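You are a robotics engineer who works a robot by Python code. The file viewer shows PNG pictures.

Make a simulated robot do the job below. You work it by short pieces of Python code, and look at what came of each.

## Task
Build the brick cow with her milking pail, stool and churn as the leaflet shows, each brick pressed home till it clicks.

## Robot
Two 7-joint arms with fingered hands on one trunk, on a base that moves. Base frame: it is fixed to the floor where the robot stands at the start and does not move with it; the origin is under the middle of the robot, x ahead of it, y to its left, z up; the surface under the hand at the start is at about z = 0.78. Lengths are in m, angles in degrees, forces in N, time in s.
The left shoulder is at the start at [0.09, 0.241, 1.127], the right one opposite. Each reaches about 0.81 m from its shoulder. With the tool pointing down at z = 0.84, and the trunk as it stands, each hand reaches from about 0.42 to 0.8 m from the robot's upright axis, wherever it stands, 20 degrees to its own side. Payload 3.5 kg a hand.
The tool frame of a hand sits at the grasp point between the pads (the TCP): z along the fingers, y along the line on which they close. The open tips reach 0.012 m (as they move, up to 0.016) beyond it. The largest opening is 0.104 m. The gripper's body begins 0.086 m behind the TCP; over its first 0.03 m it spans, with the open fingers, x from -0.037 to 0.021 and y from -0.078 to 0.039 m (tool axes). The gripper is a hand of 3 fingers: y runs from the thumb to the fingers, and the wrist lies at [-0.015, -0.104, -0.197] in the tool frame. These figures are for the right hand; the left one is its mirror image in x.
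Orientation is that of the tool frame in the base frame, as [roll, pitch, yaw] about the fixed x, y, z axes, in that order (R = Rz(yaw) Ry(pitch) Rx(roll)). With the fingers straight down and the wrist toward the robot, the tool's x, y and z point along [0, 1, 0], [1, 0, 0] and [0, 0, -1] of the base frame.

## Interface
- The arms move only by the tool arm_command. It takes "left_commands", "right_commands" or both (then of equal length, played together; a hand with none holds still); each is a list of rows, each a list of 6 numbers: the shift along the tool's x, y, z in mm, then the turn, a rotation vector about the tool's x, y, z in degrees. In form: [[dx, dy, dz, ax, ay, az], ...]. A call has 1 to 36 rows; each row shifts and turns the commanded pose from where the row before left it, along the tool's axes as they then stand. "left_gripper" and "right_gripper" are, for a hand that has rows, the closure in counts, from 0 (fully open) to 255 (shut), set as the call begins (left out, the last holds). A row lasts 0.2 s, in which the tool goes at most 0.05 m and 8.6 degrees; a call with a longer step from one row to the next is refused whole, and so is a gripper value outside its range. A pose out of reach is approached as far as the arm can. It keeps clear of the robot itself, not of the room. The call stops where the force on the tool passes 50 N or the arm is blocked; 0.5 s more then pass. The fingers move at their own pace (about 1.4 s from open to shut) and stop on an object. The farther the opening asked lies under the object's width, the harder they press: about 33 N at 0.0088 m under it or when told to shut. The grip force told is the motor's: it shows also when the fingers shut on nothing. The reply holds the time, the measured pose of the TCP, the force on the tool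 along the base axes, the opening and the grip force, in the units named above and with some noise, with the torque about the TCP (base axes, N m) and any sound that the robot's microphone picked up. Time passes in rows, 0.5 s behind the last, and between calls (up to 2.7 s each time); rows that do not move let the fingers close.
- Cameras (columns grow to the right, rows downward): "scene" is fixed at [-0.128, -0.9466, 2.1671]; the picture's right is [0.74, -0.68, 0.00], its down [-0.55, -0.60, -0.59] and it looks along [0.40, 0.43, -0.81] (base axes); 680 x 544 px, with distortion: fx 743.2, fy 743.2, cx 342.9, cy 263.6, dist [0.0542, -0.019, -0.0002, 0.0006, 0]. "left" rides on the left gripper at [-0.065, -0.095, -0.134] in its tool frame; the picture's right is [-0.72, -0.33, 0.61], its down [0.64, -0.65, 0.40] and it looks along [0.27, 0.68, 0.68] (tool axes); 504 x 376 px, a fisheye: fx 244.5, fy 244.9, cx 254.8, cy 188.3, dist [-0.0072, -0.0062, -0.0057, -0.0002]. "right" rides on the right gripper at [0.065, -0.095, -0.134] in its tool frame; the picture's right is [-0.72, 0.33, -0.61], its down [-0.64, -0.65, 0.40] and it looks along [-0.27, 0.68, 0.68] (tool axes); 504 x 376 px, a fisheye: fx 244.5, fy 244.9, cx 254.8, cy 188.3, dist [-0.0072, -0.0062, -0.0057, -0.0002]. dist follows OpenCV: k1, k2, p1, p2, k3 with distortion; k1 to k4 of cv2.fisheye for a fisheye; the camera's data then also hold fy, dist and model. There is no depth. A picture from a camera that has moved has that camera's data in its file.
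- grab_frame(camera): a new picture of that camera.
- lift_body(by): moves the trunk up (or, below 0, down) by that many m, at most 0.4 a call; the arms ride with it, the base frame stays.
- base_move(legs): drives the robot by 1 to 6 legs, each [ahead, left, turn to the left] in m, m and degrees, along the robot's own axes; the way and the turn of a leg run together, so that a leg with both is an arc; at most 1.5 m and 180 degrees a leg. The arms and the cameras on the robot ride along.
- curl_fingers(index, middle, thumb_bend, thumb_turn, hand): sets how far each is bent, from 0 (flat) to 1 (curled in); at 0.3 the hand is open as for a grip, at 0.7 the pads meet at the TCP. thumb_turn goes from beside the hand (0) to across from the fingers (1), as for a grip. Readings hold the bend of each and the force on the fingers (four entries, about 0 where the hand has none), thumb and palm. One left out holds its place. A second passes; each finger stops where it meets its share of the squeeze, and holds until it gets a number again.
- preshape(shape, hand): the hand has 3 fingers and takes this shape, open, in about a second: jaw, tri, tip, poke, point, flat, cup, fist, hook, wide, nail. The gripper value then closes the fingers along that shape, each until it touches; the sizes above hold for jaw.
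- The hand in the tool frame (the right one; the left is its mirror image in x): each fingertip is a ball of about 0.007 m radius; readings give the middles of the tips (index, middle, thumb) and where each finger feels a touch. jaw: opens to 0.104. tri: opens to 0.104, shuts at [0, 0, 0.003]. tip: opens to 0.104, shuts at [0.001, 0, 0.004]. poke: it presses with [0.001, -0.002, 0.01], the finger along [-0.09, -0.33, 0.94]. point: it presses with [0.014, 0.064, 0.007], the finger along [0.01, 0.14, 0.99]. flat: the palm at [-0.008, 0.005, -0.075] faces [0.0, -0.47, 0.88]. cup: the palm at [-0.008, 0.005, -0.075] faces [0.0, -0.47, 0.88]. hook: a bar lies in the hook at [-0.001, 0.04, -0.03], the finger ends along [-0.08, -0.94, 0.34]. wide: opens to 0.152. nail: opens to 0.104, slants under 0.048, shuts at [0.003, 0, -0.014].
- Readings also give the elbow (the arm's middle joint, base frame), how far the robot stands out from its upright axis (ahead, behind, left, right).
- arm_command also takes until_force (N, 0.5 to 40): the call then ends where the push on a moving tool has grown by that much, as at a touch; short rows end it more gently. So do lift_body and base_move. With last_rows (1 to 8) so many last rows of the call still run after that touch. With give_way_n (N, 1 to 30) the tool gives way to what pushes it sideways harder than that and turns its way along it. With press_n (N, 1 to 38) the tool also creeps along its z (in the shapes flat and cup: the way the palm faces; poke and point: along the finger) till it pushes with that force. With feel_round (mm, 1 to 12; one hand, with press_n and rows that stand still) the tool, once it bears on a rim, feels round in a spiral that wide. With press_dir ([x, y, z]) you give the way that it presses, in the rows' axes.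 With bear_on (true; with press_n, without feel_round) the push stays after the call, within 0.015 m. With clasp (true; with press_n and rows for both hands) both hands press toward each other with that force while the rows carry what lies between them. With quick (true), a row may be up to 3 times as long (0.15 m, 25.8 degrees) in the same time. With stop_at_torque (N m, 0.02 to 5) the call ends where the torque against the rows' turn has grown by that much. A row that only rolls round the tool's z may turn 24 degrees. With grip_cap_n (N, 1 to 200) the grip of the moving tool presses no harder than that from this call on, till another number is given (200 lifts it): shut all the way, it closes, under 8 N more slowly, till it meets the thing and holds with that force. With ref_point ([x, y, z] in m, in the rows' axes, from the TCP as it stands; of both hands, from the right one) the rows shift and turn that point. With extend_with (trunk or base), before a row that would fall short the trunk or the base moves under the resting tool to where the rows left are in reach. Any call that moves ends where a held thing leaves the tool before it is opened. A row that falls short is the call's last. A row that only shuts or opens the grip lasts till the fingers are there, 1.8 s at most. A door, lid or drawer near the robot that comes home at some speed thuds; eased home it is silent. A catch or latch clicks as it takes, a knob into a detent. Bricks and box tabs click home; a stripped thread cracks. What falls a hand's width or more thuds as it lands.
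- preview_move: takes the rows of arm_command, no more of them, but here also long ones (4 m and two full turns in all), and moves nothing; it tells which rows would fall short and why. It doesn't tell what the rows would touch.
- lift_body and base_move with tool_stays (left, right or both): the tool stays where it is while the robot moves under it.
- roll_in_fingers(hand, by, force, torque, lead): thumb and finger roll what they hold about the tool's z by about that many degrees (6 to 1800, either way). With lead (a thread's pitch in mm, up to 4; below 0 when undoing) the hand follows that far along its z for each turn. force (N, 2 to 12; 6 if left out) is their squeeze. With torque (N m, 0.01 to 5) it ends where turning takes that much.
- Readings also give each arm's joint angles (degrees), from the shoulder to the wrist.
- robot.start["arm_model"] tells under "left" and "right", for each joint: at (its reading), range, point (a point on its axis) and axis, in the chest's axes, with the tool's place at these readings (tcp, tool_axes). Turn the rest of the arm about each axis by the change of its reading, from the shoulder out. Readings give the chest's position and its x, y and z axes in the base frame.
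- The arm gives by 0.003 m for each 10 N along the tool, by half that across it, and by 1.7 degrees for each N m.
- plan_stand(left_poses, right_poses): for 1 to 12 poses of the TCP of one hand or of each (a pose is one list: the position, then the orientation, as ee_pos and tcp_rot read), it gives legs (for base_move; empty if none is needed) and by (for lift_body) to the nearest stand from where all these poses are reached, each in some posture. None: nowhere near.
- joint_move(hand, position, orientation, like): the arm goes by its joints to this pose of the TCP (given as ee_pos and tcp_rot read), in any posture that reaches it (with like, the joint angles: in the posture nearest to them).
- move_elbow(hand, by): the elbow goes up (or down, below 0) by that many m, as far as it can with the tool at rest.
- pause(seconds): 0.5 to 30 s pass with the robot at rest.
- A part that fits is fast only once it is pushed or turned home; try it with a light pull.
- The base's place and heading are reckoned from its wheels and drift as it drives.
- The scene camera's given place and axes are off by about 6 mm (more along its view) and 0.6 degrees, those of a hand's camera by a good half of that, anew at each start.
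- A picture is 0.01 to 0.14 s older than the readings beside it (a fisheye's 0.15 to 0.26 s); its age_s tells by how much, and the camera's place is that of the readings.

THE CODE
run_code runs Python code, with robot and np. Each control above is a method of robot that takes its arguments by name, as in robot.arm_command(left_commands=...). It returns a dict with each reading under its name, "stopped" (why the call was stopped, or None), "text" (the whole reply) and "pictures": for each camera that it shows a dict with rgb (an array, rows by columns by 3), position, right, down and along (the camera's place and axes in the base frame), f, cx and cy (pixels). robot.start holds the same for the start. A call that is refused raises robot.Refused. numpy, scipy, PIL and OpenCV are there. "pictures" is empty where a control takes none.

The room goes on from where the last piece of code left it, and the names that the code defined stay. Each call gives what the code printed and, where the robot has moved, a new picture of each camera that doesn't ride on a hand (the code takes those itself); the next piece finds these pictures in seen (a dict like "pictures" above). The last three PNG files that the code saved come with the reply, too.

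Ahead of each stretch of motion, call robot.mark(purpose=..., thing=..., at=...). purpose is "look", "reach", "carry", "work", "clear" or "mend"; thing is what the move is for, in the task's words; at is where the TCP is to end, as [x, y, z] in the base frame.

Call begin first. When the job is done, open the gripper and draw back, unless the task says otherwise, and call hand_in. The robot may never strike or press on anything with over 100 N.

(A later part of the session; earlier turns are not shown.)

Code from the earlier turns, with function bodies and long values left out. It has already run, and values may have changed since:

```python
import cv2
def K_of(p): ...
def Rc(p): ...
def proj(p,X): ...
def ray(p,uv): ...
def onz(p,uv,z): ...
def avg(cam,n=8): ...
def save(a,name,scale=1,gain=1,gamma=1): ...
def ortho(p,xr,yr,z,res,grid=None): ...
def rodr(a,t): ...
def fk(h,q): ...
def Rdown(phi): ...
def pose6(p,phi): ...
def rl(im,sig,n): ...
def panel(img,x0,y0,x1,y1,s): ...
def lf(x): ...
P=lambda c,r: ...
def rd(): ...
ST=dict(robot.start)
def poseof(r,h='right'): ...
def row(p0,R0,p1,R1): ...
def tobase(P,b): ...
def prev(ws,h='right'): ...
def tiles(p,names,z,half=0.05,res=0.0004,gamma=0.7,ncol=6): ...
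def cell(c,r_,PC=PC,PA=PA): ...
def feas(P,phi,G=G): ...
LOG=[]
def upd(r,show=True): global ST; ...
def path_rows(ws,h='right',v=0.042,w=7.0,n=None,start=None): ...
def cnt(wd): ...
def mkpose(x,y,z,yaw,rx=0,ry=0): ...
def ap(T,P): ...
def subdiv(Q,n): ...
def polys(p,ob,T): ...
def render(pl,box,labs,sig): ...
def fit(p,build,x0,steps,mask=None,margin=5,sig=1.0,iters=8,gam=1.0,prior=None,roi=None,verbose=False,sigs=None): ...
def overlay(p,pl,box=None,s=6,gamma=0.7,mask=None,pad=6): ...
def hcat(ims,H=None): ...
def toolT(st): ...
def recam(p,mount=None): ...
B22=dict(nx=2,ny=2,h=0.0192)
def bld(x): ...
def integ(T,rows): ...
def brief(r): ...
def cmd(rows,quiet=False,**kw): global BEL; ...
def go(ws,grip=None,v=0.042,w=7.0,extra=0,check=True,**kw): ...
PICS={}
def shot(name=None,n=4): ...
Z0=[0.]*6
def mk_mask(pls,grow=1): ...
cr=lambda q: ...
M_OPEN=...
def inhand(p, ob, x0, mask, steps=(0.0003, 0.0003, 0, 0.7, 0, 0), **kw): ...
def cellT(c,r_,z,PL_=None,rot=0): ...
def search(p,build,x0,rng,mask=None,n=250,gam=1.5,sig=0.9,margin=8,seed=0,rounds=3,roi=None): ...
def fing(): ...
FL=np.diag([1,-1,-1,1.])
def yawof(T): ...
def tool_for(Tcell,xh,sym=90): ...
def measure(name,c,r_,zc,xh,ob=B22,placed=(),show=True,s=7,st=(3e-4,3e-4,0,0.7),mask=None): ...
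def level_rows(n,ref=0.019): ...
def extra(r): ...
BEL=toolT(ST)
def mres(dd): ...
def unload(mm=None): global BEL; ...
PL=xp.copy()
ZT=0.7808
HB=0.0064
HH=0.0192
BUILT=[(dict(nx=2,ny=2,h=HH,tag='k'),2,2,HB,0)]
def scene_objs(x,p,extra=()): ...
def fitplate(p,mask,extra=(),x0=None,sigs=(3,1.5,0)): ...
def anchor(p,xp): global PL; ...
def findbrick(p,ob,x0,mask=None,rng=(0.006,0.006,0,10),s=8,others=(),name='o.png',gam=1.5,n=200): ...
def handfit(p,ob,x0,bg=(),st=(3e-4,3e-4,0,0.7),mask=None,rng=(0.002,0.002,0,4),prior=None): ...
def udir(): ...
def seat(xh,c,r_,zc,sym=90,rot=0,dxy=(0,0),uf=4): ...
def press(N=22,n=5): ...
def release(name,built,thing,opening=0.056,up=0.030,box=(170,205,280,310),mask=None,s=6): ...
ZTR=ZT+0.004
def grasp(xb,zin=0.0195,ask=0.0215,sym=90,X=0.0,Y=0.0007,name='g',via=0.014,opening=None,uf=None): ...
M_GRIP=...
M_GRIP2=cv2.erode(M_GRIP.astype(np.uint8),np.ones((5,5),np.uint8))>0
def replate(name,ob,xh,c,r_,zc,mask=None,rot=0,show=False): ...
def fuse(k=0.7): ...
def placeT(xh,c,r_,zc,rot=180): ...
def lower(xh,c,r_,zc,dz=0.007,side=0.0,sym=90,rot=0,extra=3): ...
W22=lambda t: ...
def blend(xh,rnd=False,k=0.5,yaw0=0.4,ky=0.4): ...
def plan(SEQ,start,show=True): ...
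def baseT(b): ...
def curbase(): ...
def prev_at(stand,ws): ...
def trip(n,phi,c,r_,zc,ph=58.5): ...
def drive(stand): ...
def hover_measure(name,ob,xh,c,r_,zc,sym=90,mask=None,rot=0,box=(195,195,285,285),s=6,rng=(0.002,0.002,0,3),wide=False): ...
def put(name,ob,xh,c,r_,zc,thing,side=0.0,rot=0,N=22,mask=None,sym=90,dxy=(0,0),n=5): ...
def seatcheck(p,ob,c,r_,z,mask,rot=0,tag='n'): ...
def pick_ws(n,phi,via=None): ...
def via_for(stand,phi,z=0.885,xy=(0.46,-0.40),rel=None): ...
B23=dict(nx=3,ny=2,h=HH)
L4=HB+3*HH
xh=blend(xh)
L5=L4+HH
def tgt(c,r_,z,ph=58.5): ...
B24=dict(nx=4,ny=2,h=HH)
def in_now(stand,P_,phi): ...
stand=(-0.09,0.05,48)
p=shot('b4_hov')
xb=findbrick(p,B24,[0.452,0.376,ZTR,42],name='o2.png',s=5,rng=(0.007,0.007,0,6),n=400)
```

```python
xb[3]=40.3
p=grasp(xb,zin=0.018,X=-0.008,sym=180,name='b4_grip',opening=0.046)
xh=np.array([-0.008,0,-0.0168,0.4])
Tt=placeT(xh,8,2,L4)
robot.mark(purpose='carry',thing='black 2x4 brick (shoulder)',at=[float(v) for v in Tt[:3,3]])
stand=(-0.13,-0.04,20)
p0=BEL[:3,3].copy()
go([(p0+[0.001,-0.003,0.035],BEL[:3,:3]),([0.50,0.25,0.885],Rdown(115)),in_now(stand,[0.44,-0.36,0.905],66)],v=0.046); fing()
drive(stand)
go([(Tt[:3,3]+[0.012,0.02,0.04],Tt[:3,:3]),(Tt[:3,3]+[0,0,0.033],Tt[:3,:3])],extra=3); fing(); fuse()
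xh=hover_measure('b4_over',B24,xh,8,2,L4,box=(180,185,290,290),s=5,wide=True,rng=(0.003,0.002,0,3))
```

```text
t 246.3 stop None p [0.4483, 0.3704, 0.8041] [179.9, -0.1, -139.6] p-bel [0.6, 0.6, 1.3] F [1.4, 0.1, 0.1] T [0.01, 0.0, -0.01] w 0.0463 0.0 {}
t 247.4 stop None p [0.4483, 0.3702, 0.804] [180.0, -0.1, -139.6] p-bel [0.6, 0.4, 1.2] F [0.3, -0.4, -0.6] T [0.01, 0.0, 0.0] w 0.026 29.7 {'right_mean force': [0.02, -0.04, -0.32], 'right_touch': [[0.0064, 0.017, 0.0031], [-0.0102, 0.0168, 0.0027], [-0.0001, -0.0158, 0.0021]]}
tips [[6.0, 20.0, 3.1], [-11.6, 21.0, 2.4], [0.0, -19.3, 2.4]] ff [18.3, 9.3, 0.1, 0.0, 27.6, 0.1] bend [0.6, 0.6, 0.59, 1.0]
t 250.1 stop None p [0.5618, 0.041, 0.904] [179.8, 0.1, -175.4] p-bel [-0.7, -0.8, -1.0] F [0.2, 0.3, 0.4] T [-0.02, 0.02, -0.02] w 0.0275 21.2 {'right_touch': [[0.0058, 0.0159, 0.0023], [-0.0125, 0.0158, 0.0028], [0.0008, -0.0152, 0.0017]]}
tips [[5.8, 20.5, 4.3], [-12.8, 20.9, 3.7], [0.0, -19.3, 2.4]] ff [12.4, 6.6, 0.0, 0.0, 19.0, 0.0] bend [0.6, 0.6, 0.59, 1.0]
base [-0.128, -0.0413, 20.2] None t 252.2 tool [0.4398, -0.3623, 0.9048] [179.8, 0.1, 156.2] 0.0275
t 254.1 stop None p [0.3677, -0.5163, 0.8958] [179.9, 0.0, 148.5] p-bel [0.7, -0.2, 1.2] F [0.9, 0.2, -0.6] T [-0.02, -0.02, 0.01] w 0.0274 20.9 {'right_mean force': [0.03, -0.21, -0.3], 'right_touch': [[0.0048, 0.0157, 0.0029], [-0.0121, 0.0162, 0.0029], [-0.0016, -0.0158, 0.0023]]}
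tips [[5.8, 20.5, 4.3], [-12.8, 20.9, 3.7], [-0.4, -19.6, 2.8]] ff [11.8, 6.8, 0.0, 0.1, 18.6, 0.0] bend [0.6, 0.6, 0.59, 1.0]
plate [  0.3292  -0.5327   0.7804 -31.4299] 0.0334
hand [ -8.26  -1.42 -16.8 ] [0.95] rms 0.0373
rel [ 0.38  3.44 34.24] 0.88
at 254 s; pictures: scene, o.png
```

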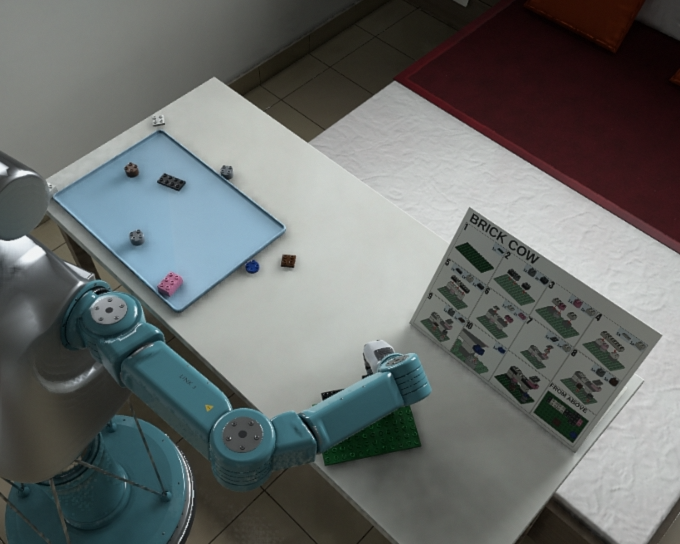

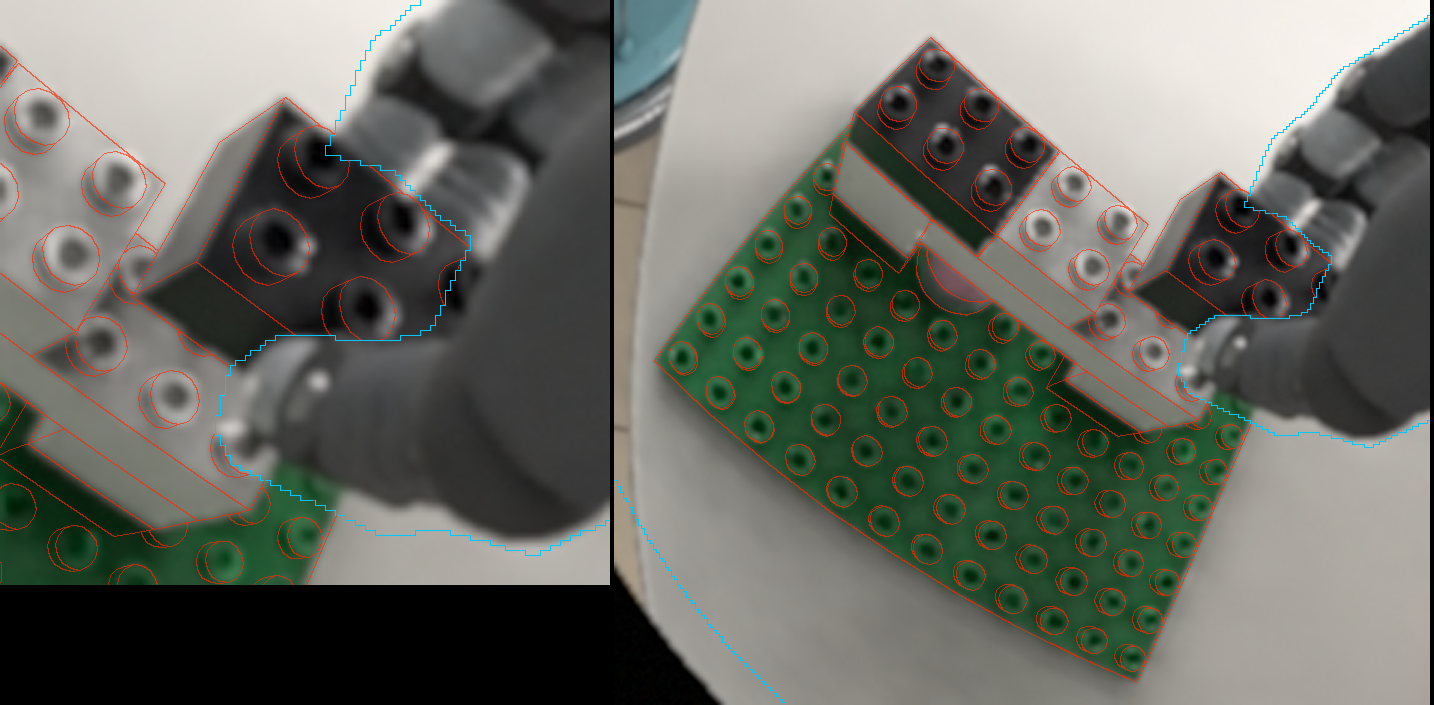

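```python
xh=blend(xh,k=0.35)
r=put('b4_low',B24,xh,8,2,L4,'black 2x4 brick (shoulder)',side=0.0022,sym=180,N=30,n=8)
```

```text
blend [ -8.03  -0.96 -16.16] 0.73 Yf -0.11
plate [  0.3286  -0.533    0.7804 -31.4739] 0.0322 rel [1.65 0.59 7.88] 0.04
seat: stopped in row 7 ( h0 7.9 reading dz -3.6 F [0.5, -0.6, 1.8] heard None
t 259.2 stop None p [0.3658, -0.5186, 0.8624] [179.5, 0.5, 147.7] p-bel [0.3, 0.8, -2.9] F [-1.9, -3.4, 30.2] T [-0.01, 0.0, -0.05] w 0.0286 27.1 {'right_mean force': [-1.74, -3.35, 23.29], 'right_touch': [[0.0072, 0.0154, 0.0026], [-0.0105, 0.0154, 0.002], [-0.0003, -0.0169, 0.0022]]}
tips [[7.1, 19.2, 3.3], [-10.0, 19.6, 1.0], [0.3, -20.5, 1.2]] ff [17.2, 8.5, 0.1, 0.0, 29.2, 0.1] bend [0.62, 0.61, 0.58, 1.0]
at 259 s; pictures: scene
```

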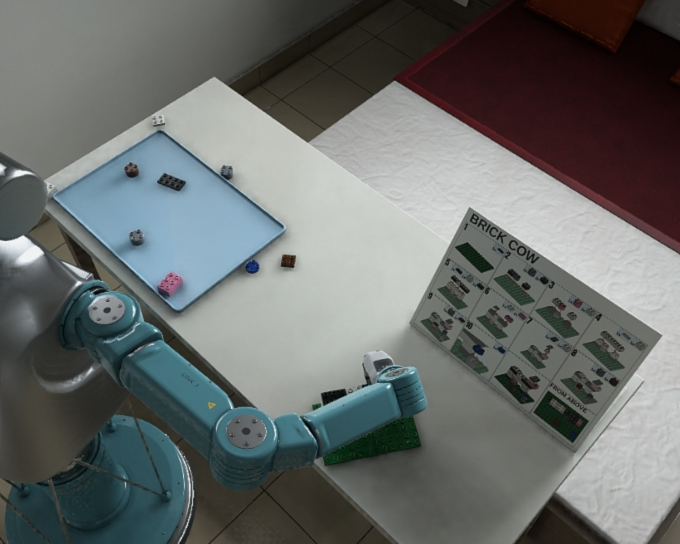

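```python
p=shot('b4_p1',8); F=p['T']@FL
xp,i1=fitplate(p,M_GRIP2,extra=[(B24,F@mkpose(*xh))]); print(xp.round(4))
for st in ([0,0,3e-4,0,0,0],[3e-4,3e-4,0,0.5,0,0],[3e-4,3e-4,5e-4,0.5,0,0],[3e-4,3e-4,5e-4,0.5,0.8,0.8]):
    b=lambda x:scene_objs(xp,p,[(B24,cellT(8,2,L4,xp)@mkpose(*x))])
    x,i2=fit(p,b,[0,0,0.002,0,0,0],st,mask=M_GRIP,gam=1.5,sig=0.9,sigs=[1,0],margin=2,roi=lambda x:[(B24,cellT(8,2,L4,xp))]); print('off',(x[:3]*1000).round(2),x[3:].round(2),round(i2['rms'],4))
rel=np.linalg.inv(cellT(8,2,L4,xp))@F@mkpose(*xh); print('rel by old in-hand',(rel[:3,3]*1000).round(2))
raw=cv2.resize(p['rgb'][194:306,169:291],None,fx=6,fy=6,interpolation=cv2.INTER_CUBIC)
save(hcat([255*(np.clip(raw,0,255)/255)**0.7,overlay(p,i2['pl'],box=(175,200,285,300),s=6,mask=M_GRIP)]),'o.png')
```

```text
[  0.3291  -0.5321   0.7803 -31.2835]
off [0.   0.   1.88] [0. 0. 0.] 0.0296
off [0.6  0.22 2.  ] [0.34 0.   0.  ] 0.0284
off [0.64 0.31 1.85] [0.21 0.   0.  ] 0.0287
off [ 2.02 -2.03  6.33] [-2.28  0.11 -6.89] 0.0304
rel by old in-hand [ 0.59 -0.44  1.98]
at 259 s; pictures: o.png
```

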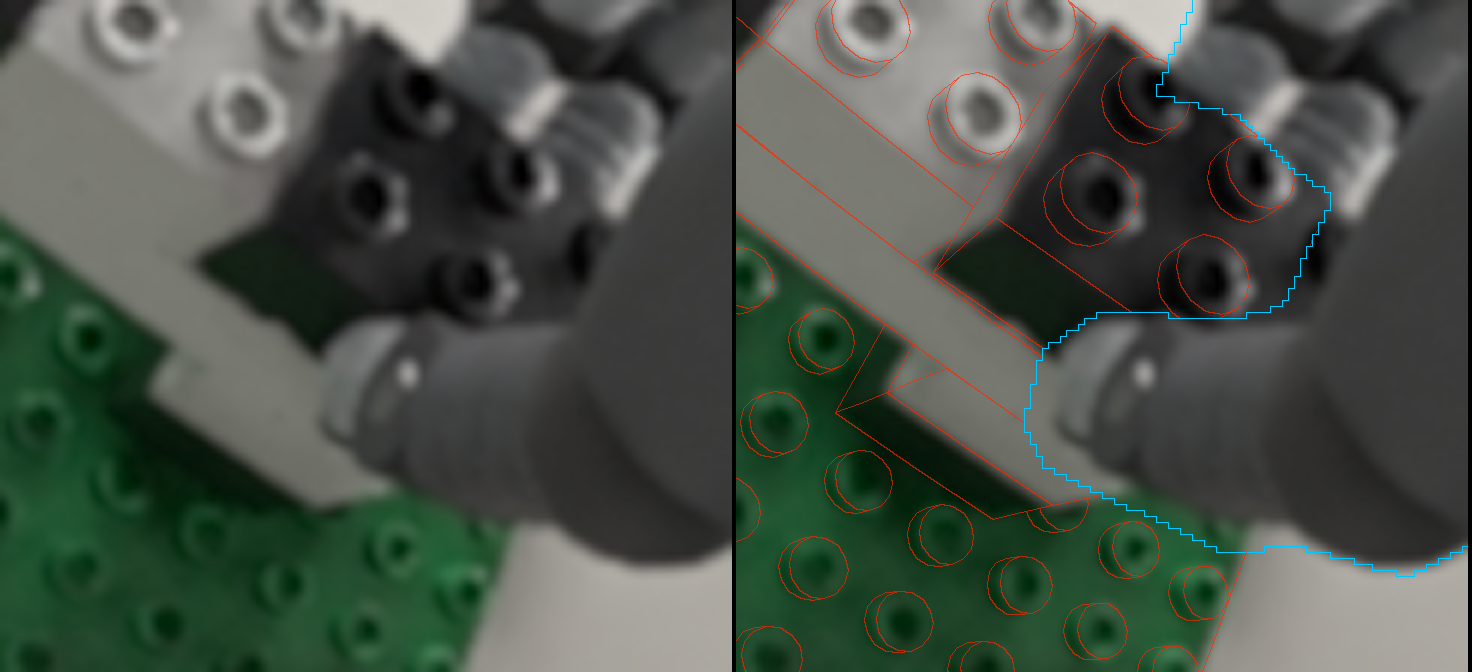

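```python
r=press(37,6)
p=shot('b4_p2',6); F=p['T']@FL
def seatfit(p,ob,c,r_,z,mask=None,rot=0,xh=None):
    mask=M_GRIP if mask is None else mask; m2=cv2.erode(mask.astype(np.uint8),np.ones((5,5),np.uint8))>0
    xp,i1=fit(p,lambda x:scene_objs(x,p,[(ob,cellT(c,r_,z+0.001,x,rot))]),PL,[5e-4,5e-4,8e-4,0.3],mask=m2,gam=1.5,sig=0.9,sigs=[3,1.5,0],margin=3); print('plate',xp.round(4))
    b=lambda x:scene_objs(xp,p,[(ob,cellT(c,r_,z,xp,rot)@mkpose(*x))])
    for st in ([0,0,3e-4,0],[3e-4,3e-4,0,0.5]):
        x,i2=fit(p,b,[0,0,0.0,0],st,mask=mask,gam=1.5,sig=0.9,sigs=[1,0],margin=2,roi=lambda x:[(ob,cellT(c,r_,z,xp,rot))]); print('off',(x[:3]*1000).round(2),x[3:].round(2),round(i2['rms'],4))
    print('tool above home plane',round((p['T'][2,3]-xp[2]-z)*1000,1))
    return xp,b
xp,b=seatfit(p,B24,8,2,L4)
```

```text
t 260.6 stop None p [0.3663, -0.5181, 0.8594] [179.4, 0.6, 147.7] p-bel [0.5, 0.5, -3.0] F [-4.0, -2.7, 34.1] T [-0.01, 0.03, 0.01] w 0.0291 27.7 {'right_mean force': [-2.06, -4.0, 33.66], 'right_touch': [[0.0048, 0.0147, 0.0032], [-0.0102, 0.0152, 0.0019], [-0.0008, -0.0169, 0.0015]]}
tips [[5.2, 17.8, 3.2], [-9.5, 19.0, 1.7], [-0.6, -21.4, 2.0]] ff [17.5, 9.2, 0.0, 0.0, 31.2, 0.0] bend [0.63, 0.62, 0.58, 1.0]
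plate [  0.3293  -0.5328   0.781  -31.2456]
off [0.   0.   1.51] [0.] 0.0331
off [0.91 1.06 0.  ] [-0.67] 0.0341
tool above home plane 14.4
at 261 s; pictures: scene
```

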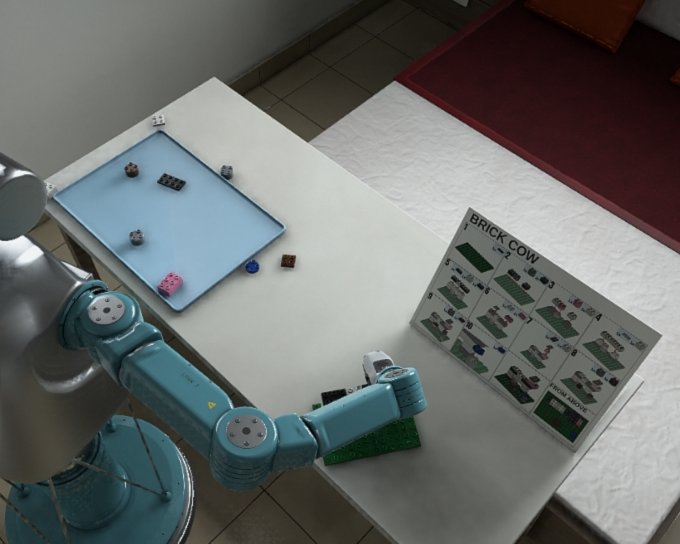

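```python
for nm,st_ in (('b4_p1',LOG[-2]),('b4_p2',LOG[-1])):
    p=PICS[nm]; F=p['T']@FL
    xp,i1=fit(p,lambda x:scene_objs(x,p,[(B24,cellT(8,2,L4+0.002,x))]),PL,[5e-4,5e-4,8e-4,0.3],mask=M_GRIP2,gam=1.5,sig=0.9,sigs=[1.5,0],margin=3)
    C=cellT(8,2,L4,xp); t=np.array(st_['right_fingertips']); tc=np.array(st_['right_touch'])
    W=ap(np.linalg.inv(C)@p['T'],t); Wc=ap(np.linalg.inv(C)@p['T'],tc)
    print(nm,'tips in cell frame',(W*1000).round(1).tolist(),'mid y',round(((2*W[0,1]+W[1,1])/3+W[2,1])/2*1000,2),'touch mid y',round(((2*Wc[0,1]+Wc[1,1])/3+Wc[2,1])/2*1000,2))
    for z in (0,0.0015,0.003,0.0044):
        b=lambda x:scene_objs(xp,p,[(B24,C@mkpose(*x))])
        x,i2=fit(p,b,[0.0009-0.35*z,0.001-0.72*z,z,0],[3e-4,3e-4,0,0.5],mask=M_GRIP,gam=1.5,sig=0.9,sigs=[0],margin=2,roi=lambda x:[(B24,C)]); print('   ',(x[:3]*1000).round(2),x[3:].round(2),round(i2['rms'],4))
# the same on a brick known to be home
p=PICS['w6_pressed']; st_=[l for l in LOG if abs(l['clock']-165.3)<0.06][0]; B_=BUILT[:]; BUILT[:]=B_[:7]
xp,_=fitplate(p,M_GRIP2,x0=[0.3344,-0.5317,0.7809,-31.63]); BUILT[:]=B_
C=cellT(6,2,HB+2*HH,xp); W=ap(np.linalg.inv(C)@p['T'],np.array(st_['right_fingertips'])); Wc=ap(np.linalg.inv(C)@p['T'],np.array(st_['right_touch']))
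print('w6 mid y',((2*W[0,1]+W[1,1])/3+W[2,1])/2*1000,((2*Wc[0,1]+Wc[1,1])/3+Wc[2,1])/2*1000)
p=PICS['b4_p2']; save(p['rgb'][200:290,185:285],'o.png',9,gamma=0.55)
```

```text
b4_p1 tips in cell frame [[-14.3, 17.9, 14.8], [2.8, 18.0, 17.2], [-8.2, -21.9, 16.6]] mid y -1.96 touch mid y -2.13
    [1.41 1.42 0.  ] [-0.02] 0.0292
    [0.8  0.28 1.5 ] [-0.] 0.0288
    [-0.28 -1.13  3.  ] [-0.54] 0.0394
    [-0.82 -2.4   4.4 ] [-0.75] 0.0395
b4_p2 tips in cell frame [[-12.8, 17.1, 12.5], [1.9, 18.0, 14.1], [-7.7, -22.2, 13.3]] mid y -2.42 touch mid y -1.84
    [1.26 1.38 0.  ] [-0.25] 0.0338
    [0.77 0.29 1.5 ] [-0.14] 0.0335
    [-0.24 -1.33  3.  ] [-0.84] 0.0395
    [-0.78 -2.56  4.4 ] [-1.09] 0.0392
w6 mid y -0.57271067001392 -0.4700418669067634
at 261 s; pictures: o.png
```

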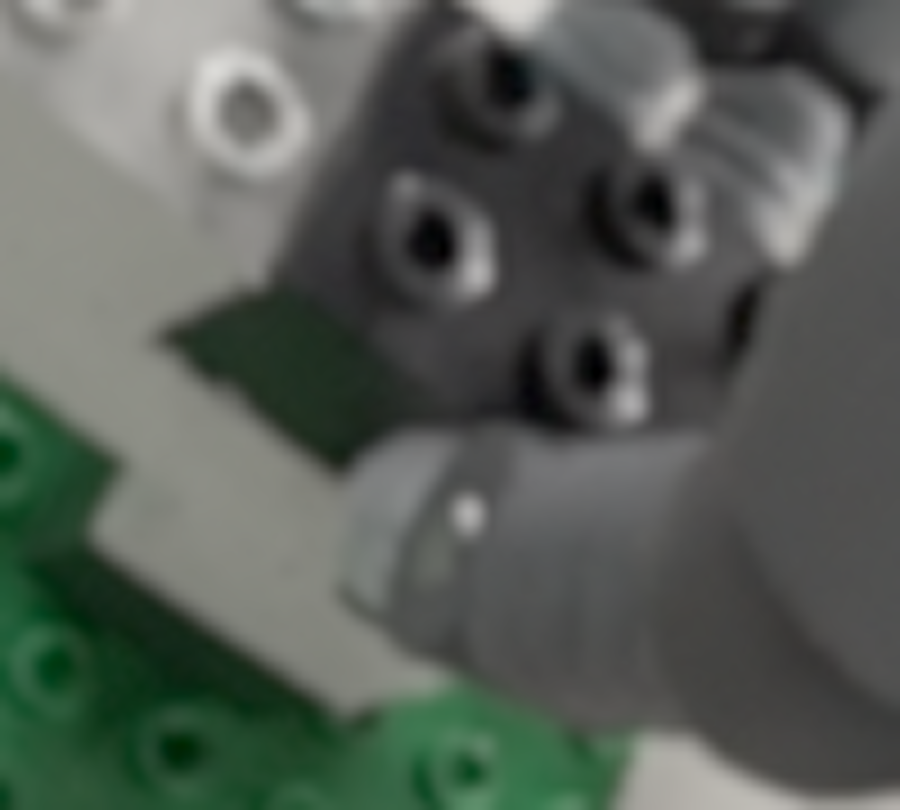

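```python
robot.mark(purpose='mend',thing='black 2x4 brick (shoulder)',at=[float(v) for v in BEL[:3,3]+[0,0,0.005]])
r=cmd([[0,0,-6,0,0,0]]*3+[Z0]*3); BEL[:]=toolT(ST); fing()
p=shot('b4_up',6); F=p['T']@FL
xp,i1=fitplate(p,M_GRIP2,extra=[(B24,F@mkpose(-0.008,0.001,-0.012,0.5))]); print(xp.round(4))
C=cellT(8,2,L4,xp); print('tool above home plane',round((p['T'][2,3]-xp[2]-L4)*1000,1))
for z in (-0.011,-0.013,-0.015):
    b=lambda x:scene_objs(xp,p,[(B24,F@mkpose(*x))])
    x=search(p,lambda x:[(B24,F@mkpose(*x))],[-0.008,0.0005+0.72*(z+0.013),z,0.5],[0.002,0.002,0,2],mask=M_GRIP,n=60,margin=1)
    x,i2=fit(p,b,x,[3e-4,3e-4,0,0.5],mask=M_GRIP,gam=1.5,sig=0.9,sigs=[0],margin=2,roi=lambda x:[(B24,F@mkpose(*x))])
    rel=np.linalg.inv(C)@F@mkpose(*x); print((x[:3]*1000).round(2),x[3:].round(2),round(i2['rms'],4),'rel',(rel[:3,3]*1000).round(2))
    if z==-0.013: o=overlay(p,i2['pl'],box=(175,200,285,300),s=6,mask=M_GRIP)
save(o,'o.png')
```

```text
t 262.3 stop None p [0.363, -0.5176, 0.8622] [179.9, 0.1, 147.7] p-bel [-3.0, 0.6, -15.2] F [0.7, 0.1, 2.0] T [0.06, -0.02, 0.02] w 0.0281 22.5 {'right_mean force': [0.92, -0.33, 2.46], 'right_touch': [[0.0057, 0.0156, 0.0026], [-0.0114, 0.0165, 0.0034], [-0.0014, -0.0159, 0.0022]]}
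tips [[6.4, 19.5, 3.3], [-10.8, 19.6, 3.2], [-0.6, -21.4, 2.0]] ff [11.7, 6.4, 0.1, 0.1, 18.0, 0.1] bend [0.61, 0.6, 0.58, 1.0]
[  0.3269  -0.5314   0.7805 -31.232 ]
tool above home plane 17.7
[ -6.88   1.93 -11.  ] [-0.12] 0.0467 rel [-1.37 -3.54  6.75]
[ -7.52   0.03 -13.  ] [0.46] 0.0458 rel [-0.69 -1.64  4.75]
[ -8.18  -1.49 -15.  ] [0.38] 0.0469 rel [ 0.   -0.13  2.76]
at 262 s; pictures: scene, o.png
```

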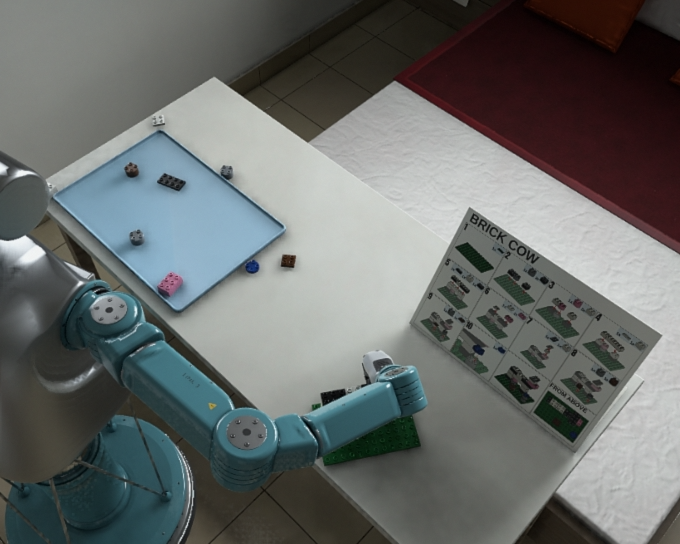

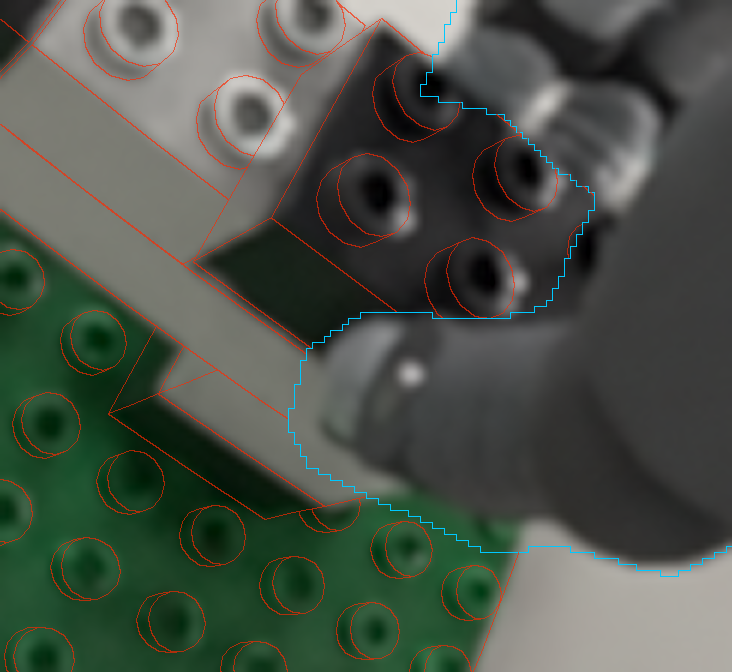

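```python
anchor(p,xp); xh=np.array([-0.0076,-0.0001,-0.0133,0.4])
Tt=tool_for(cellT(8,2,L4),xh,180); print((Tt[:3,3]-BEL[:3,3])*1000)
P1=BEL[:3,3]+[0,0,0.003]; P2=np.r_[Tt[:2,3],P1[2]]
rows=[row(BEL[:3,3],BEL[:3,:3],P1,BEL[:3,:3]),row(P1,BEL[:3,:3],P2,Tt[:3,:3]),Z0,Z0,Z0]
cmd(rows)
rel=replate('b4_low2',B24,xh,8,2,L4)
seat(xh,8,2,L4,sym=180,uf=5)
p=shot('b4_seat2'); xp,b=seatfit(p,B24,8,2,L4)
```

```text
[ 1.28816107  0.91206994 -4.44130081]
t 263.4 stop None p [0.3663, -0.5173, 0.8657] [-179.4, 0.1, 148.3] p-bel [2.0, -0.6, 0.2] F [0.6, 0.4, -0.7] T [0.01, -0.01, 0.02] w 0.028 23.4 {'right_mean force': [-0.14, -0.16, 0.27], 'right_touch': [[0.0059, 0.0153, 0.0031], [-0.0107, 0.0159, 0.0026], [-0.0006, -0.0159, 0.003]]}
plate [  0.3268  -0.5302   0.781  -31.0413] 0.0342 rel [ 0.76 -1.02  7.26] -0.19
seat: stopped in row 7 ( h0 7.3 reading dz -4.1 F [0.3, -0.9, 1.8] heard None
plate [  0.3286  -0.5299   0.7812 -30.6997]
off [0.   0.   2.11] [0.] 0.0477
off [0.75 1.89 0.  ] [-1.24] 0.0369
tool above home plane 16.4
at 265 s; pictures: scene
```

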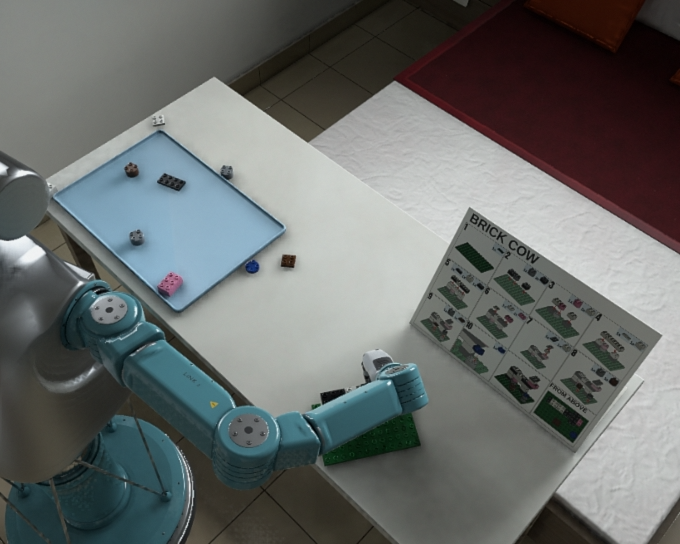

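```python
robot.mark(purpose='work',thing='black 2x4 brick (shoulder)',at=[float(v) for v in BEL[:3,3]-[0,0,0.004]])
r=press(30,8)
p=shot('b4_p3'); xp,b=seatfit(p,B24,8,2,L4)
```

```text
t 267.4 stop None p [0.3655, -0.5156, 0.8559] [179.8, 0.3, 148.3] p-bel [-0.4, -0.7, -5.7] F [-2.7, -3.4, 29.8] T [-0.05, 0.0, -0.03] w 0.0288 27.6 {'right_mean force': [-1.62, -1.74, 22.76], 'right_touch': [[0.0062, 0.0153, 0.0028], [-0.0104, 0.0151, 0.0027], [-0.0011, -0.0164, 0.002]], 'heard': 'click'}
tips [[6.0, 18.9, 3.3], [-11.4, 20.4, 1.9], [-1.9, -19.8, 2.1]] ff [16.8, 8.8, 0.0, 0.1, 29.1, 0.0] bend [0.62, 0.61, 0.58, 1.0]
plate [  0.3279  -0.5307   0.7816 -30.8198]
off [0.   0.   0.05] [0.] 0.0374
off [ 0.08 -0.39  0.  ] [-0.8] 0.038
tool above home plane 10.3
at 267 s; pictures: scene
```

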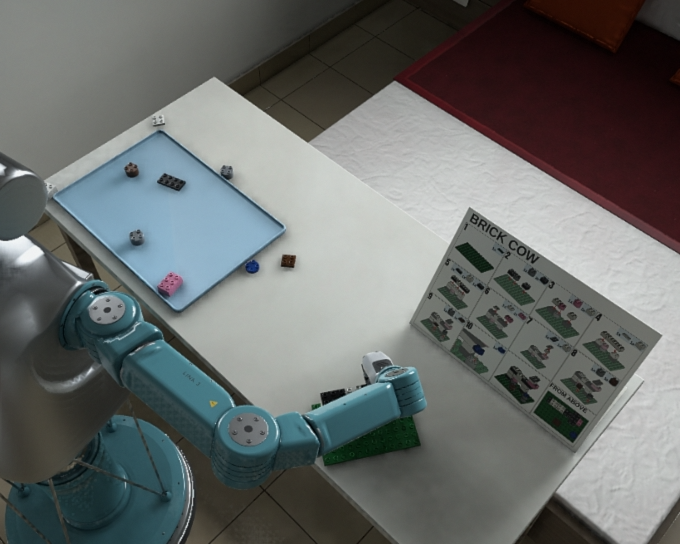

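```python
def unload(mm=None):
    f=ST['right_contact_force'][2]; mm=mm or 0.46*f
    r=cmd([[0,0,-mm/2,0,0,0]]*2,quiet=True); BEL[:]=toolT(ST); return r
release('b4_done',({**B24,'tag':'k'},8,2,L4,0),'black 2x4 brick (shoulder)',s=4,up=0.045); BEL[:]=toolT(ST)
robot.mark(purpose='reach',thing='pink 2x3 brick (muzzle)',at=[0.236,0.006,0.802])
go([([0.385,-0.42,0.905],Rdown(67)),([0.37,-0.2,0.885],Rdown(86)),([0.27,-0.03,0.862],Rdown(103)),([0.238,0.005,0.843],Rdown(106))],v=0.046,extra=3); fuse()
p=shot('p3_hov'); xb=findbrick(p,B23,[0.242,0.007,ZTR,16],name='o2.png',s=5,rng=(0.009,0.009,0,8),n=400); print(ST['right_joint angles'])
save(ortho(p,(0.17,0.31),(-0.06,0.08),0.793,0.0003,0.02),'o3.png')
```

```text
t 270.7 stop None p [0.3632, -0.5167, 0.8997] [-179.7, -0.2, 148.4] p-bel [-4.5, 0.8, -2.5] F [0.2, -0.6, 0.1] T [0.01, -0.02, -0.03] w 0.055 0.1 {}
plate [  0.3279  -0.5306   0.7827 -30.8382] 0.0279
off [-0.16 -0.15  0.  ] -0.5
off [ 0.    0.   -0.02] 0.0
t 274.4 stop None p [0.2375, 0.0053, 0.8425] [-179.8, 0.0, -163.8] p-bel [-0.5, 0.3, -0.5] F [0.0, -0.4, -0.1] T [-0.05, 0.03, -0.03] w 0.055 0.1 {'right_mean force': [0.07, 0.01, -0.56]}
brick [2.41300e-01 1.10000e-03 7.84800e-01 1.64144e+01] rms 0.0665 sd [1.000e-04 1.000e-04 0.000e+00 2.115e-01]
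[89.1, 50.0, -94.5, 129.9, 79.0, -47.8, -7.0]
at 274 s; pictures: scene, o.png, o2.png, o3.png
```

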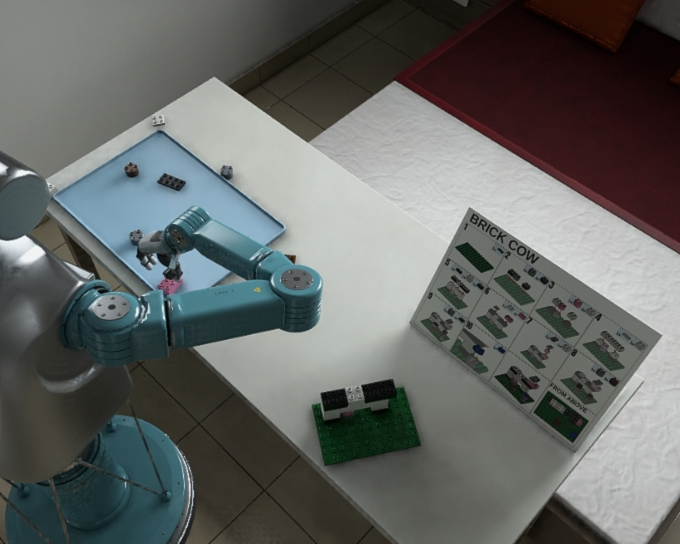

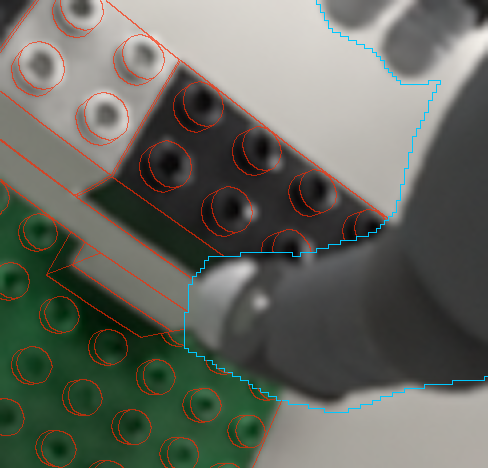

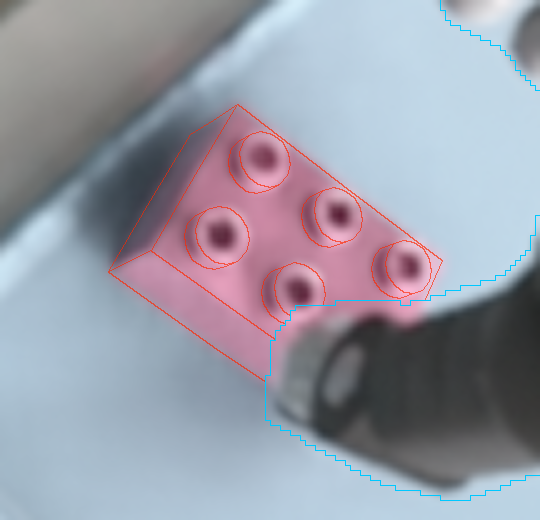

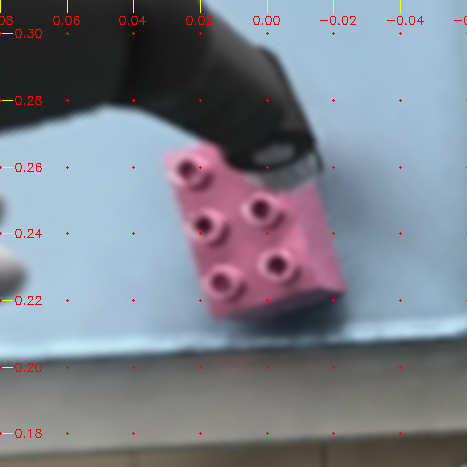

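```python
p=grasp(xb,zin=0.018,X=-0.0075,sym=180,name='p3_grip',opening=0.044)
xh=np.array([-0.0075,0,-0.0168,0.4])
Tt=placeT(xh,9.5,2,L5)
robot.mark(purpose='carry',thing='pink 2x3 brick (muzzle)',at=[float(v) for v in Tt[:3,3]])
p0=BEL[:3,3].copy()
go([(p0+[0.003,-0.002,0.035],BEL[:3,:3]),([0.36,-0.17,0.885],Rdown(88)),(Tt[:3,3]+[0.012,0.07,0.036],Rdown(64)),(Tt[:3,3]+[0,0,0.018],Tt[:3,:3])],v=0.046,extra=3); fing(); fuse()
xh=hover_measure('p3_over',B23,xh,9.5,2,L5,box=(185,190,290,290),s=5,wide=True,rng=(0.003,0.002,0,3))
```

```text
t 275.8 stop None p [0.2343, -0.0013, 0.806] [-179.7, 0.0, -163.4] p-bel [0.4, -1.0, 3.2] F [-0.7, 0.2, 0.2] T [0.0, -0.02, -0.01] w 0.0434 0.1 {}
t 276.9 stop None p [0.2343, -0.0013, 0.8062] [-179.7, 0.0, -163.4] p-bel [0.4, -1.0, 3.4] F [-0.1, -0.6, 0.2] T [0.01, -0.02, -0.02] w 0.0298 33.2 {'right_mean force': [-0.09, 0.12, -0.02], 'right_touch': [[0.0061, 0.0163, 0.0051], [-0.0114, 0.0171, 0.0028], [-0.0001, -0.015, 0.0013]]}
tips [[5.6, 20.8, 4.5], [-11.2, 22.3, 3.4], [0.4, -18.7, 1.7]] ff [16.6, 6.6, 0.0, 0.1, 23.2, 0.0] bend [0.6, 0.59, 0.58, 1.0]
t 280.8 stop None p [0.3873, -0.5271, 0.8982] [180.0, 0.0, 148.8] p-bel [1.4, 0.9, -0.6] F [0.5, -0.5, 0.1] T [-0.02, -0.01, -0.03] w 0.0265 18.5 {'right_mean force': [0.07, -0.06, -0.2], 'right_touch': [[0.0068, 0.0172, 0.0037], [-0.0106, 0.0164, 0.0037], [0.0, -0.0146, 0.0036]]}
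tips [[5.6, 20.8, 4.5], [-11.2, 21.9, 3.8], [-0.5, -19.5, 1.5]] ff [10.8, 5.1, 0.0, 0.0, 16.0, 0.1] bend [0.59, 0.59, 0.6, 1.0]
plate [  0.3269  -0.5319   0.7812 -30.8883] 0.031
hand [ -7.86  -1.3  -16.8 ] [-0.75] rms 0.0512
rel [ 1.05  3.99 17.21] -1.07
at 281 s; pictures: scene, o.png
```

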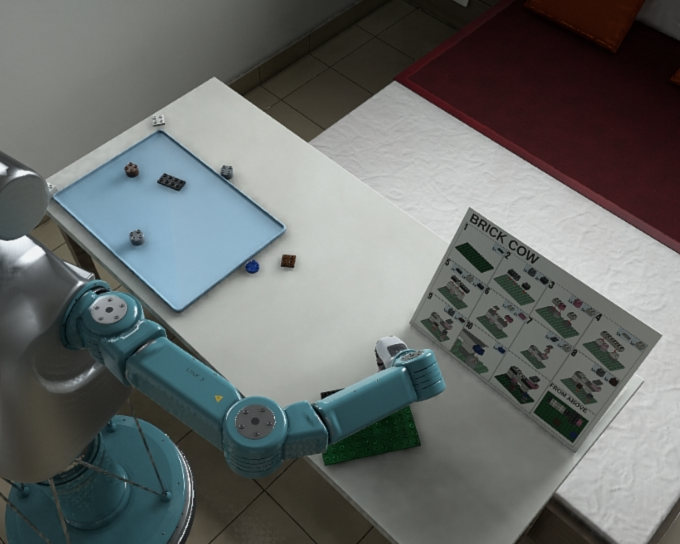

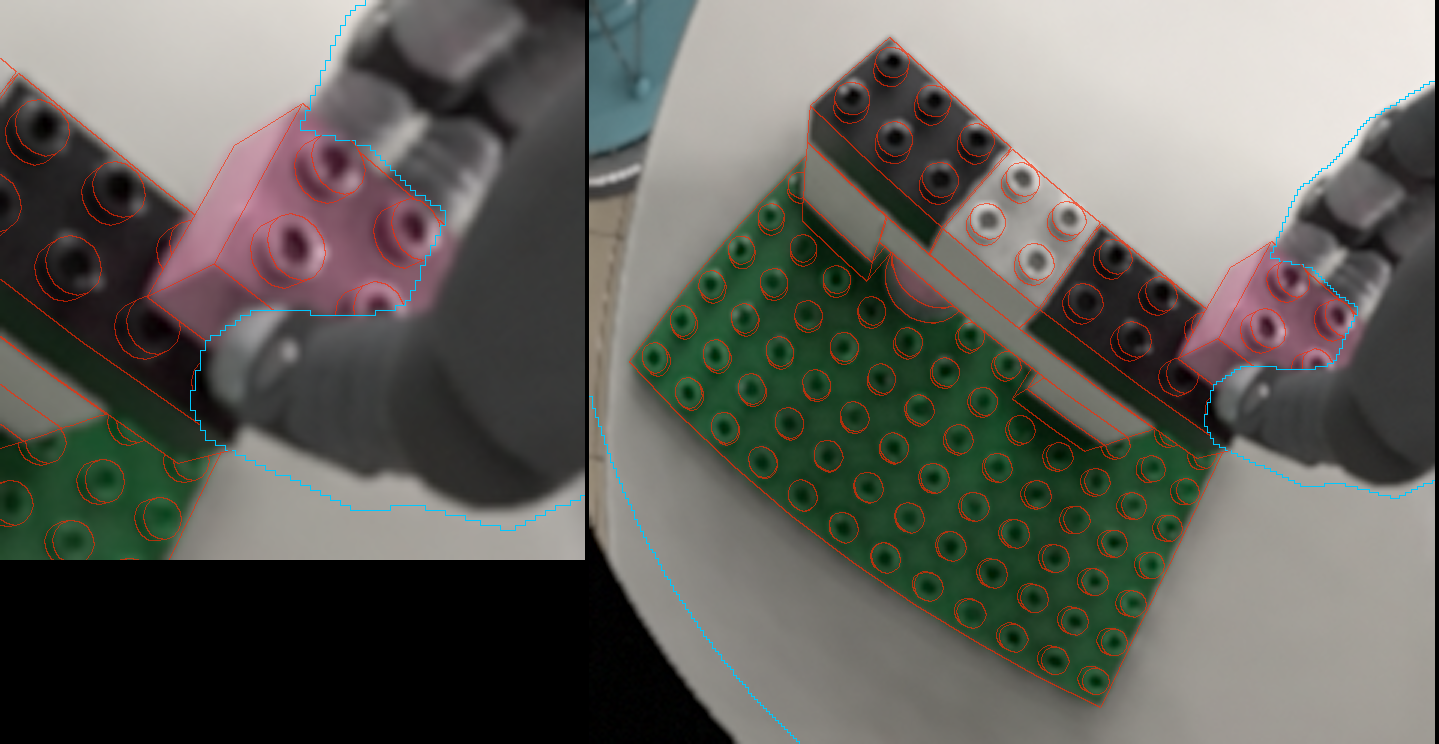

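```python
def contact_check(name,ob,c,r_,zc,mask=None,rot=0,zc0=0.0033):
    mask=M_GRIP if mask is None else mask; m2=cv2.erode(mask.astype(np.uint8),np.ones((5,5),np.uint8))>0
    p=shot(name)
    xp,i1=fit(p,lambda x:scene_objs(x,p)+[(ob,cellT(c,r_,zc+zc0,x,rot))],PL,[5e-4,5e-4,8e-4,0.3],mask=m2,gam=1.5,sig=0.9,sigs=[2,0],margin=3)
    C=cellT(c,r_,zc,xp,rot); b=lambda x:scene_objs(xp,p,[(ob,C@mkpose(x[0],x[1],0.0,x[3])@mkpose(0,0,0,0))]) if False else [(o,(T@mkpose(0,0,zc0,0) if o is ob else T)) for o,T in scene_objs(xp,p,[(ob,C@mkpose(x[0],x[1],0.0,x[3]))])]
    x,i2=fit(p,b,[0,0,0,0],[3e-4,3e-4,0,0.5],mask=mask,gam=1.5,sig=0.9,sigs=[1,0],margin=2,roi=lambda x:[(ob,C@mkpose(0,0,zc0,0))])
    print('contact: off',(x[:2]*1000).round(2),round(x[3],2),'tool above home',round((p['T'][2,3]-xp[2]-zc)*1000,1),'rms',round(i2['rms'],4))
    anchor(p,xp); return x,p,i2
def put(name,ob,xh,c,r_,zc,thing,side=0.0,rot=0,N=22,mask=None,sym=90,n=6,tol=0.0011):
    ob=dict(ob); m2=None if mask is None else cv2.erode(mask.astype(np.uint8),np.ones((5,5),np.uint8))>0
    lower(xh,c,r_,zc,side=side,rot=rot,sym=sym,dz=0.0075)
    rel=replate(name,ob,xh,c,r_,zc,rot=rot,mask=m2)
    assert np.abs(rel[:2,3]).max()<0.006 and rel[2,3]>0.0035
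    if np.abs(rel[:2,3]).max()>0.002:
        lower(xh,c,r_,zc,dz=0.0065,rot=rot,sym=sym); rel=replate(name,ob,xh,c,r_,zc,rot=rot,mask=m2)
        assert np.abs(rel[:2,3]).max()<0.002
    seat(xh,c,r_,zc,rot=rot,sym=sym)
    x,p,i2=contact_check(name+'c',ob,c,r_,zc,mask=mask,rot=rot)
    if np.abs(x[:2]).max()>tol:
        save(overlay(p,i2['pl'],box=(185,190,290,290),s=6,mask=M_GRIP if mask is None else mask),'o.png'); print('NOT PRESSED'); return None
    robot.mark(purpose='work',thing=thing,at=[float(v) for v in BEL[:3,3]-[0,0,0.004]])
    return press(N,n)
xh=np.array([-0.0078,-0.0011,-0.0166,-0.3])
r=put('p3_low',B23,xh,9.5,2,L5,'pink 2x3 brick (muzzle)',sym=180,N=22)
```

```text
plate [  0.3277  -0.5308   0.78   -30.786 ] 0.0337 rel [-0.09 -1.5   8.26] -0.1
seat: stopped in row 7 ( h0 8.3 reading dz -5.5 F [0.3, 0.3, 0.7] heard None
contact: off [0.56 0.36] -0.06 tool above home 20.4 rms 0.0487
t 285.5 stop None p [0.3854, -0.5286, 0.8792] [179.3, 0.4, 149.2] p-bel [-1.3, 1.0, -5.2] F [0.5, -2.6, 21.0] T [0.0, 0.03, 0.02] w 0.0275 22.3 {'right_mean force': [0.01, -1.52, 13.6], 'right_touch': [[0.0041, 0.0159, 0.004], [-0.0114, 0.0167, 0.0033], [-0.0001, -0.0151, 0.0017]], 'heard': 'click'}
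tips [[4.5, 20.1, 3.7], [-11.1, 21.1, 2.9], [-0.5, -19.5, 1.5]] ff [14.4, 7.0, 0.1, 0.0, 23.5, 0.0] bend [0.6, 0.6, 0.6, 1.0]
at 286 s; pictures: scene
```

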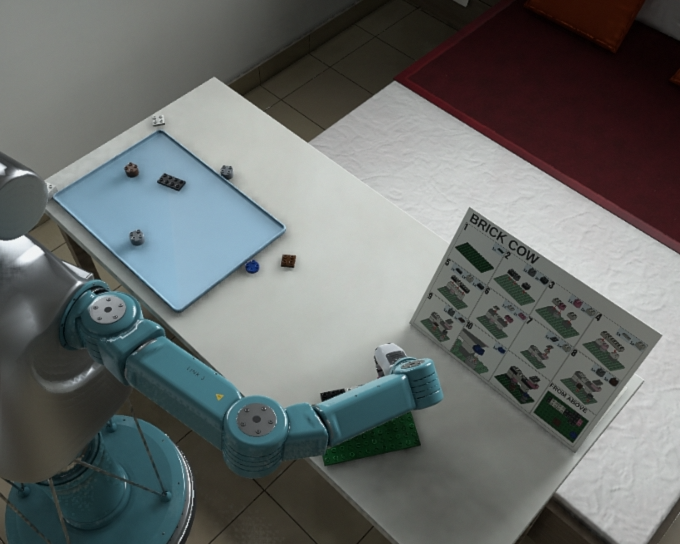

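```python
release('p3_done',({**B23,'tag':'p'},9.5,2,L5,0),'pink 2x3 brick (muzzle)',s=4,up=0.03); BEL[:]=toolT(ST)
HPL=0.0064; P22=dict(nx=2,ny=2,h=HPL)
stand=(-0.08,0.1,50)
robot.mark(purpose='reach',thing='white 2x2 plate (back)',at=[0.53,0.467,0.792])
go([(BEL[:3,3]+[0.03,0.05,0.012],Rdown(56)),([0.5,-0.22,0.9],Rdown(47)),in_now(stand,[0.53,0.467,0.865],65)],v=0.046)
drive(stand)
go([([0.53,0.466,0.828],Rdown(65))],v=0.025,extra=3); fuse()
p=shot('wp_hov',8); xb=findbrick(p,P22,[0.531,0.467,ZT,65],name='o2.png',s=7,rng=(0.009,0.009,0,10),n=400)
x,inf=fit(p,lambda x:[({**P22,'h':x[4]},mkpose(*x[:4]))],list(xb)+[HPL],[3e-4,3e-4,0,0.8,4e-4],mask=M_OPEN,gam=1.5,sig=0.9,sigs=[0],margin=3); print(x)
save(ortho(p,(0.46,0.60),(0.39,0.53),0.79,0.0003,0.02),'o3.png')
```

```text
t 288.9 stop None p [0.386, -0.5293, 0.909] [179.9, 0.1, 149.3] p-bel [0.4, -0.1, -3.5] F [0.4, -0.4, -0.1] T [-0.02, 0.0, -0.01] w 0.0548 0.0 {}
plate [  0.329   -0.5305   0.7813 -30.5978] 0.0315
off [0.28 0.19 0.  ] -0.1
off [0.   0.   0.41] 0.0
t 292.1 stop None p [0.5808, -0.0269, 0.8676] [-179.9, -0.1, 125.3] p-bel [-2.8, -0.7, 2.6] F [0.2, -0.6, 0.5] T [0.01, 0.02, 0.0] w 0.0548 0.1 {}
base [-0.0802, 0.0997, 49.3] None t 294.2 tool [0.5322, 0.461, 0.8683] [-179.9, -0.1, 154.7] 0.0548
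t 295.7 stop None p [0.5306, 0.4666, 0.826] [-179.9, -0.1, 154.7] p-bel [0.6, 0.6, -2.0] F [-0.1, -0.2, -0.4] T [0.0, 0.02, 0.02] w 0.0548 0.2 {'right_mean force': [0.04, -0.09, -0.12]}
brick [ 0.5349  0.464   0.7808 62.3891] rms 0.0636 sd [1.000e-04 1.000e-04 0.000e+00 2.762e-01]
[5.33907779e-01 4.63391684e-01 7.80800000e-01 6.22145548e+01
 8.27117837e-03]
at 296 s; pictures: scene, o.png, o2.png, o3.png
```

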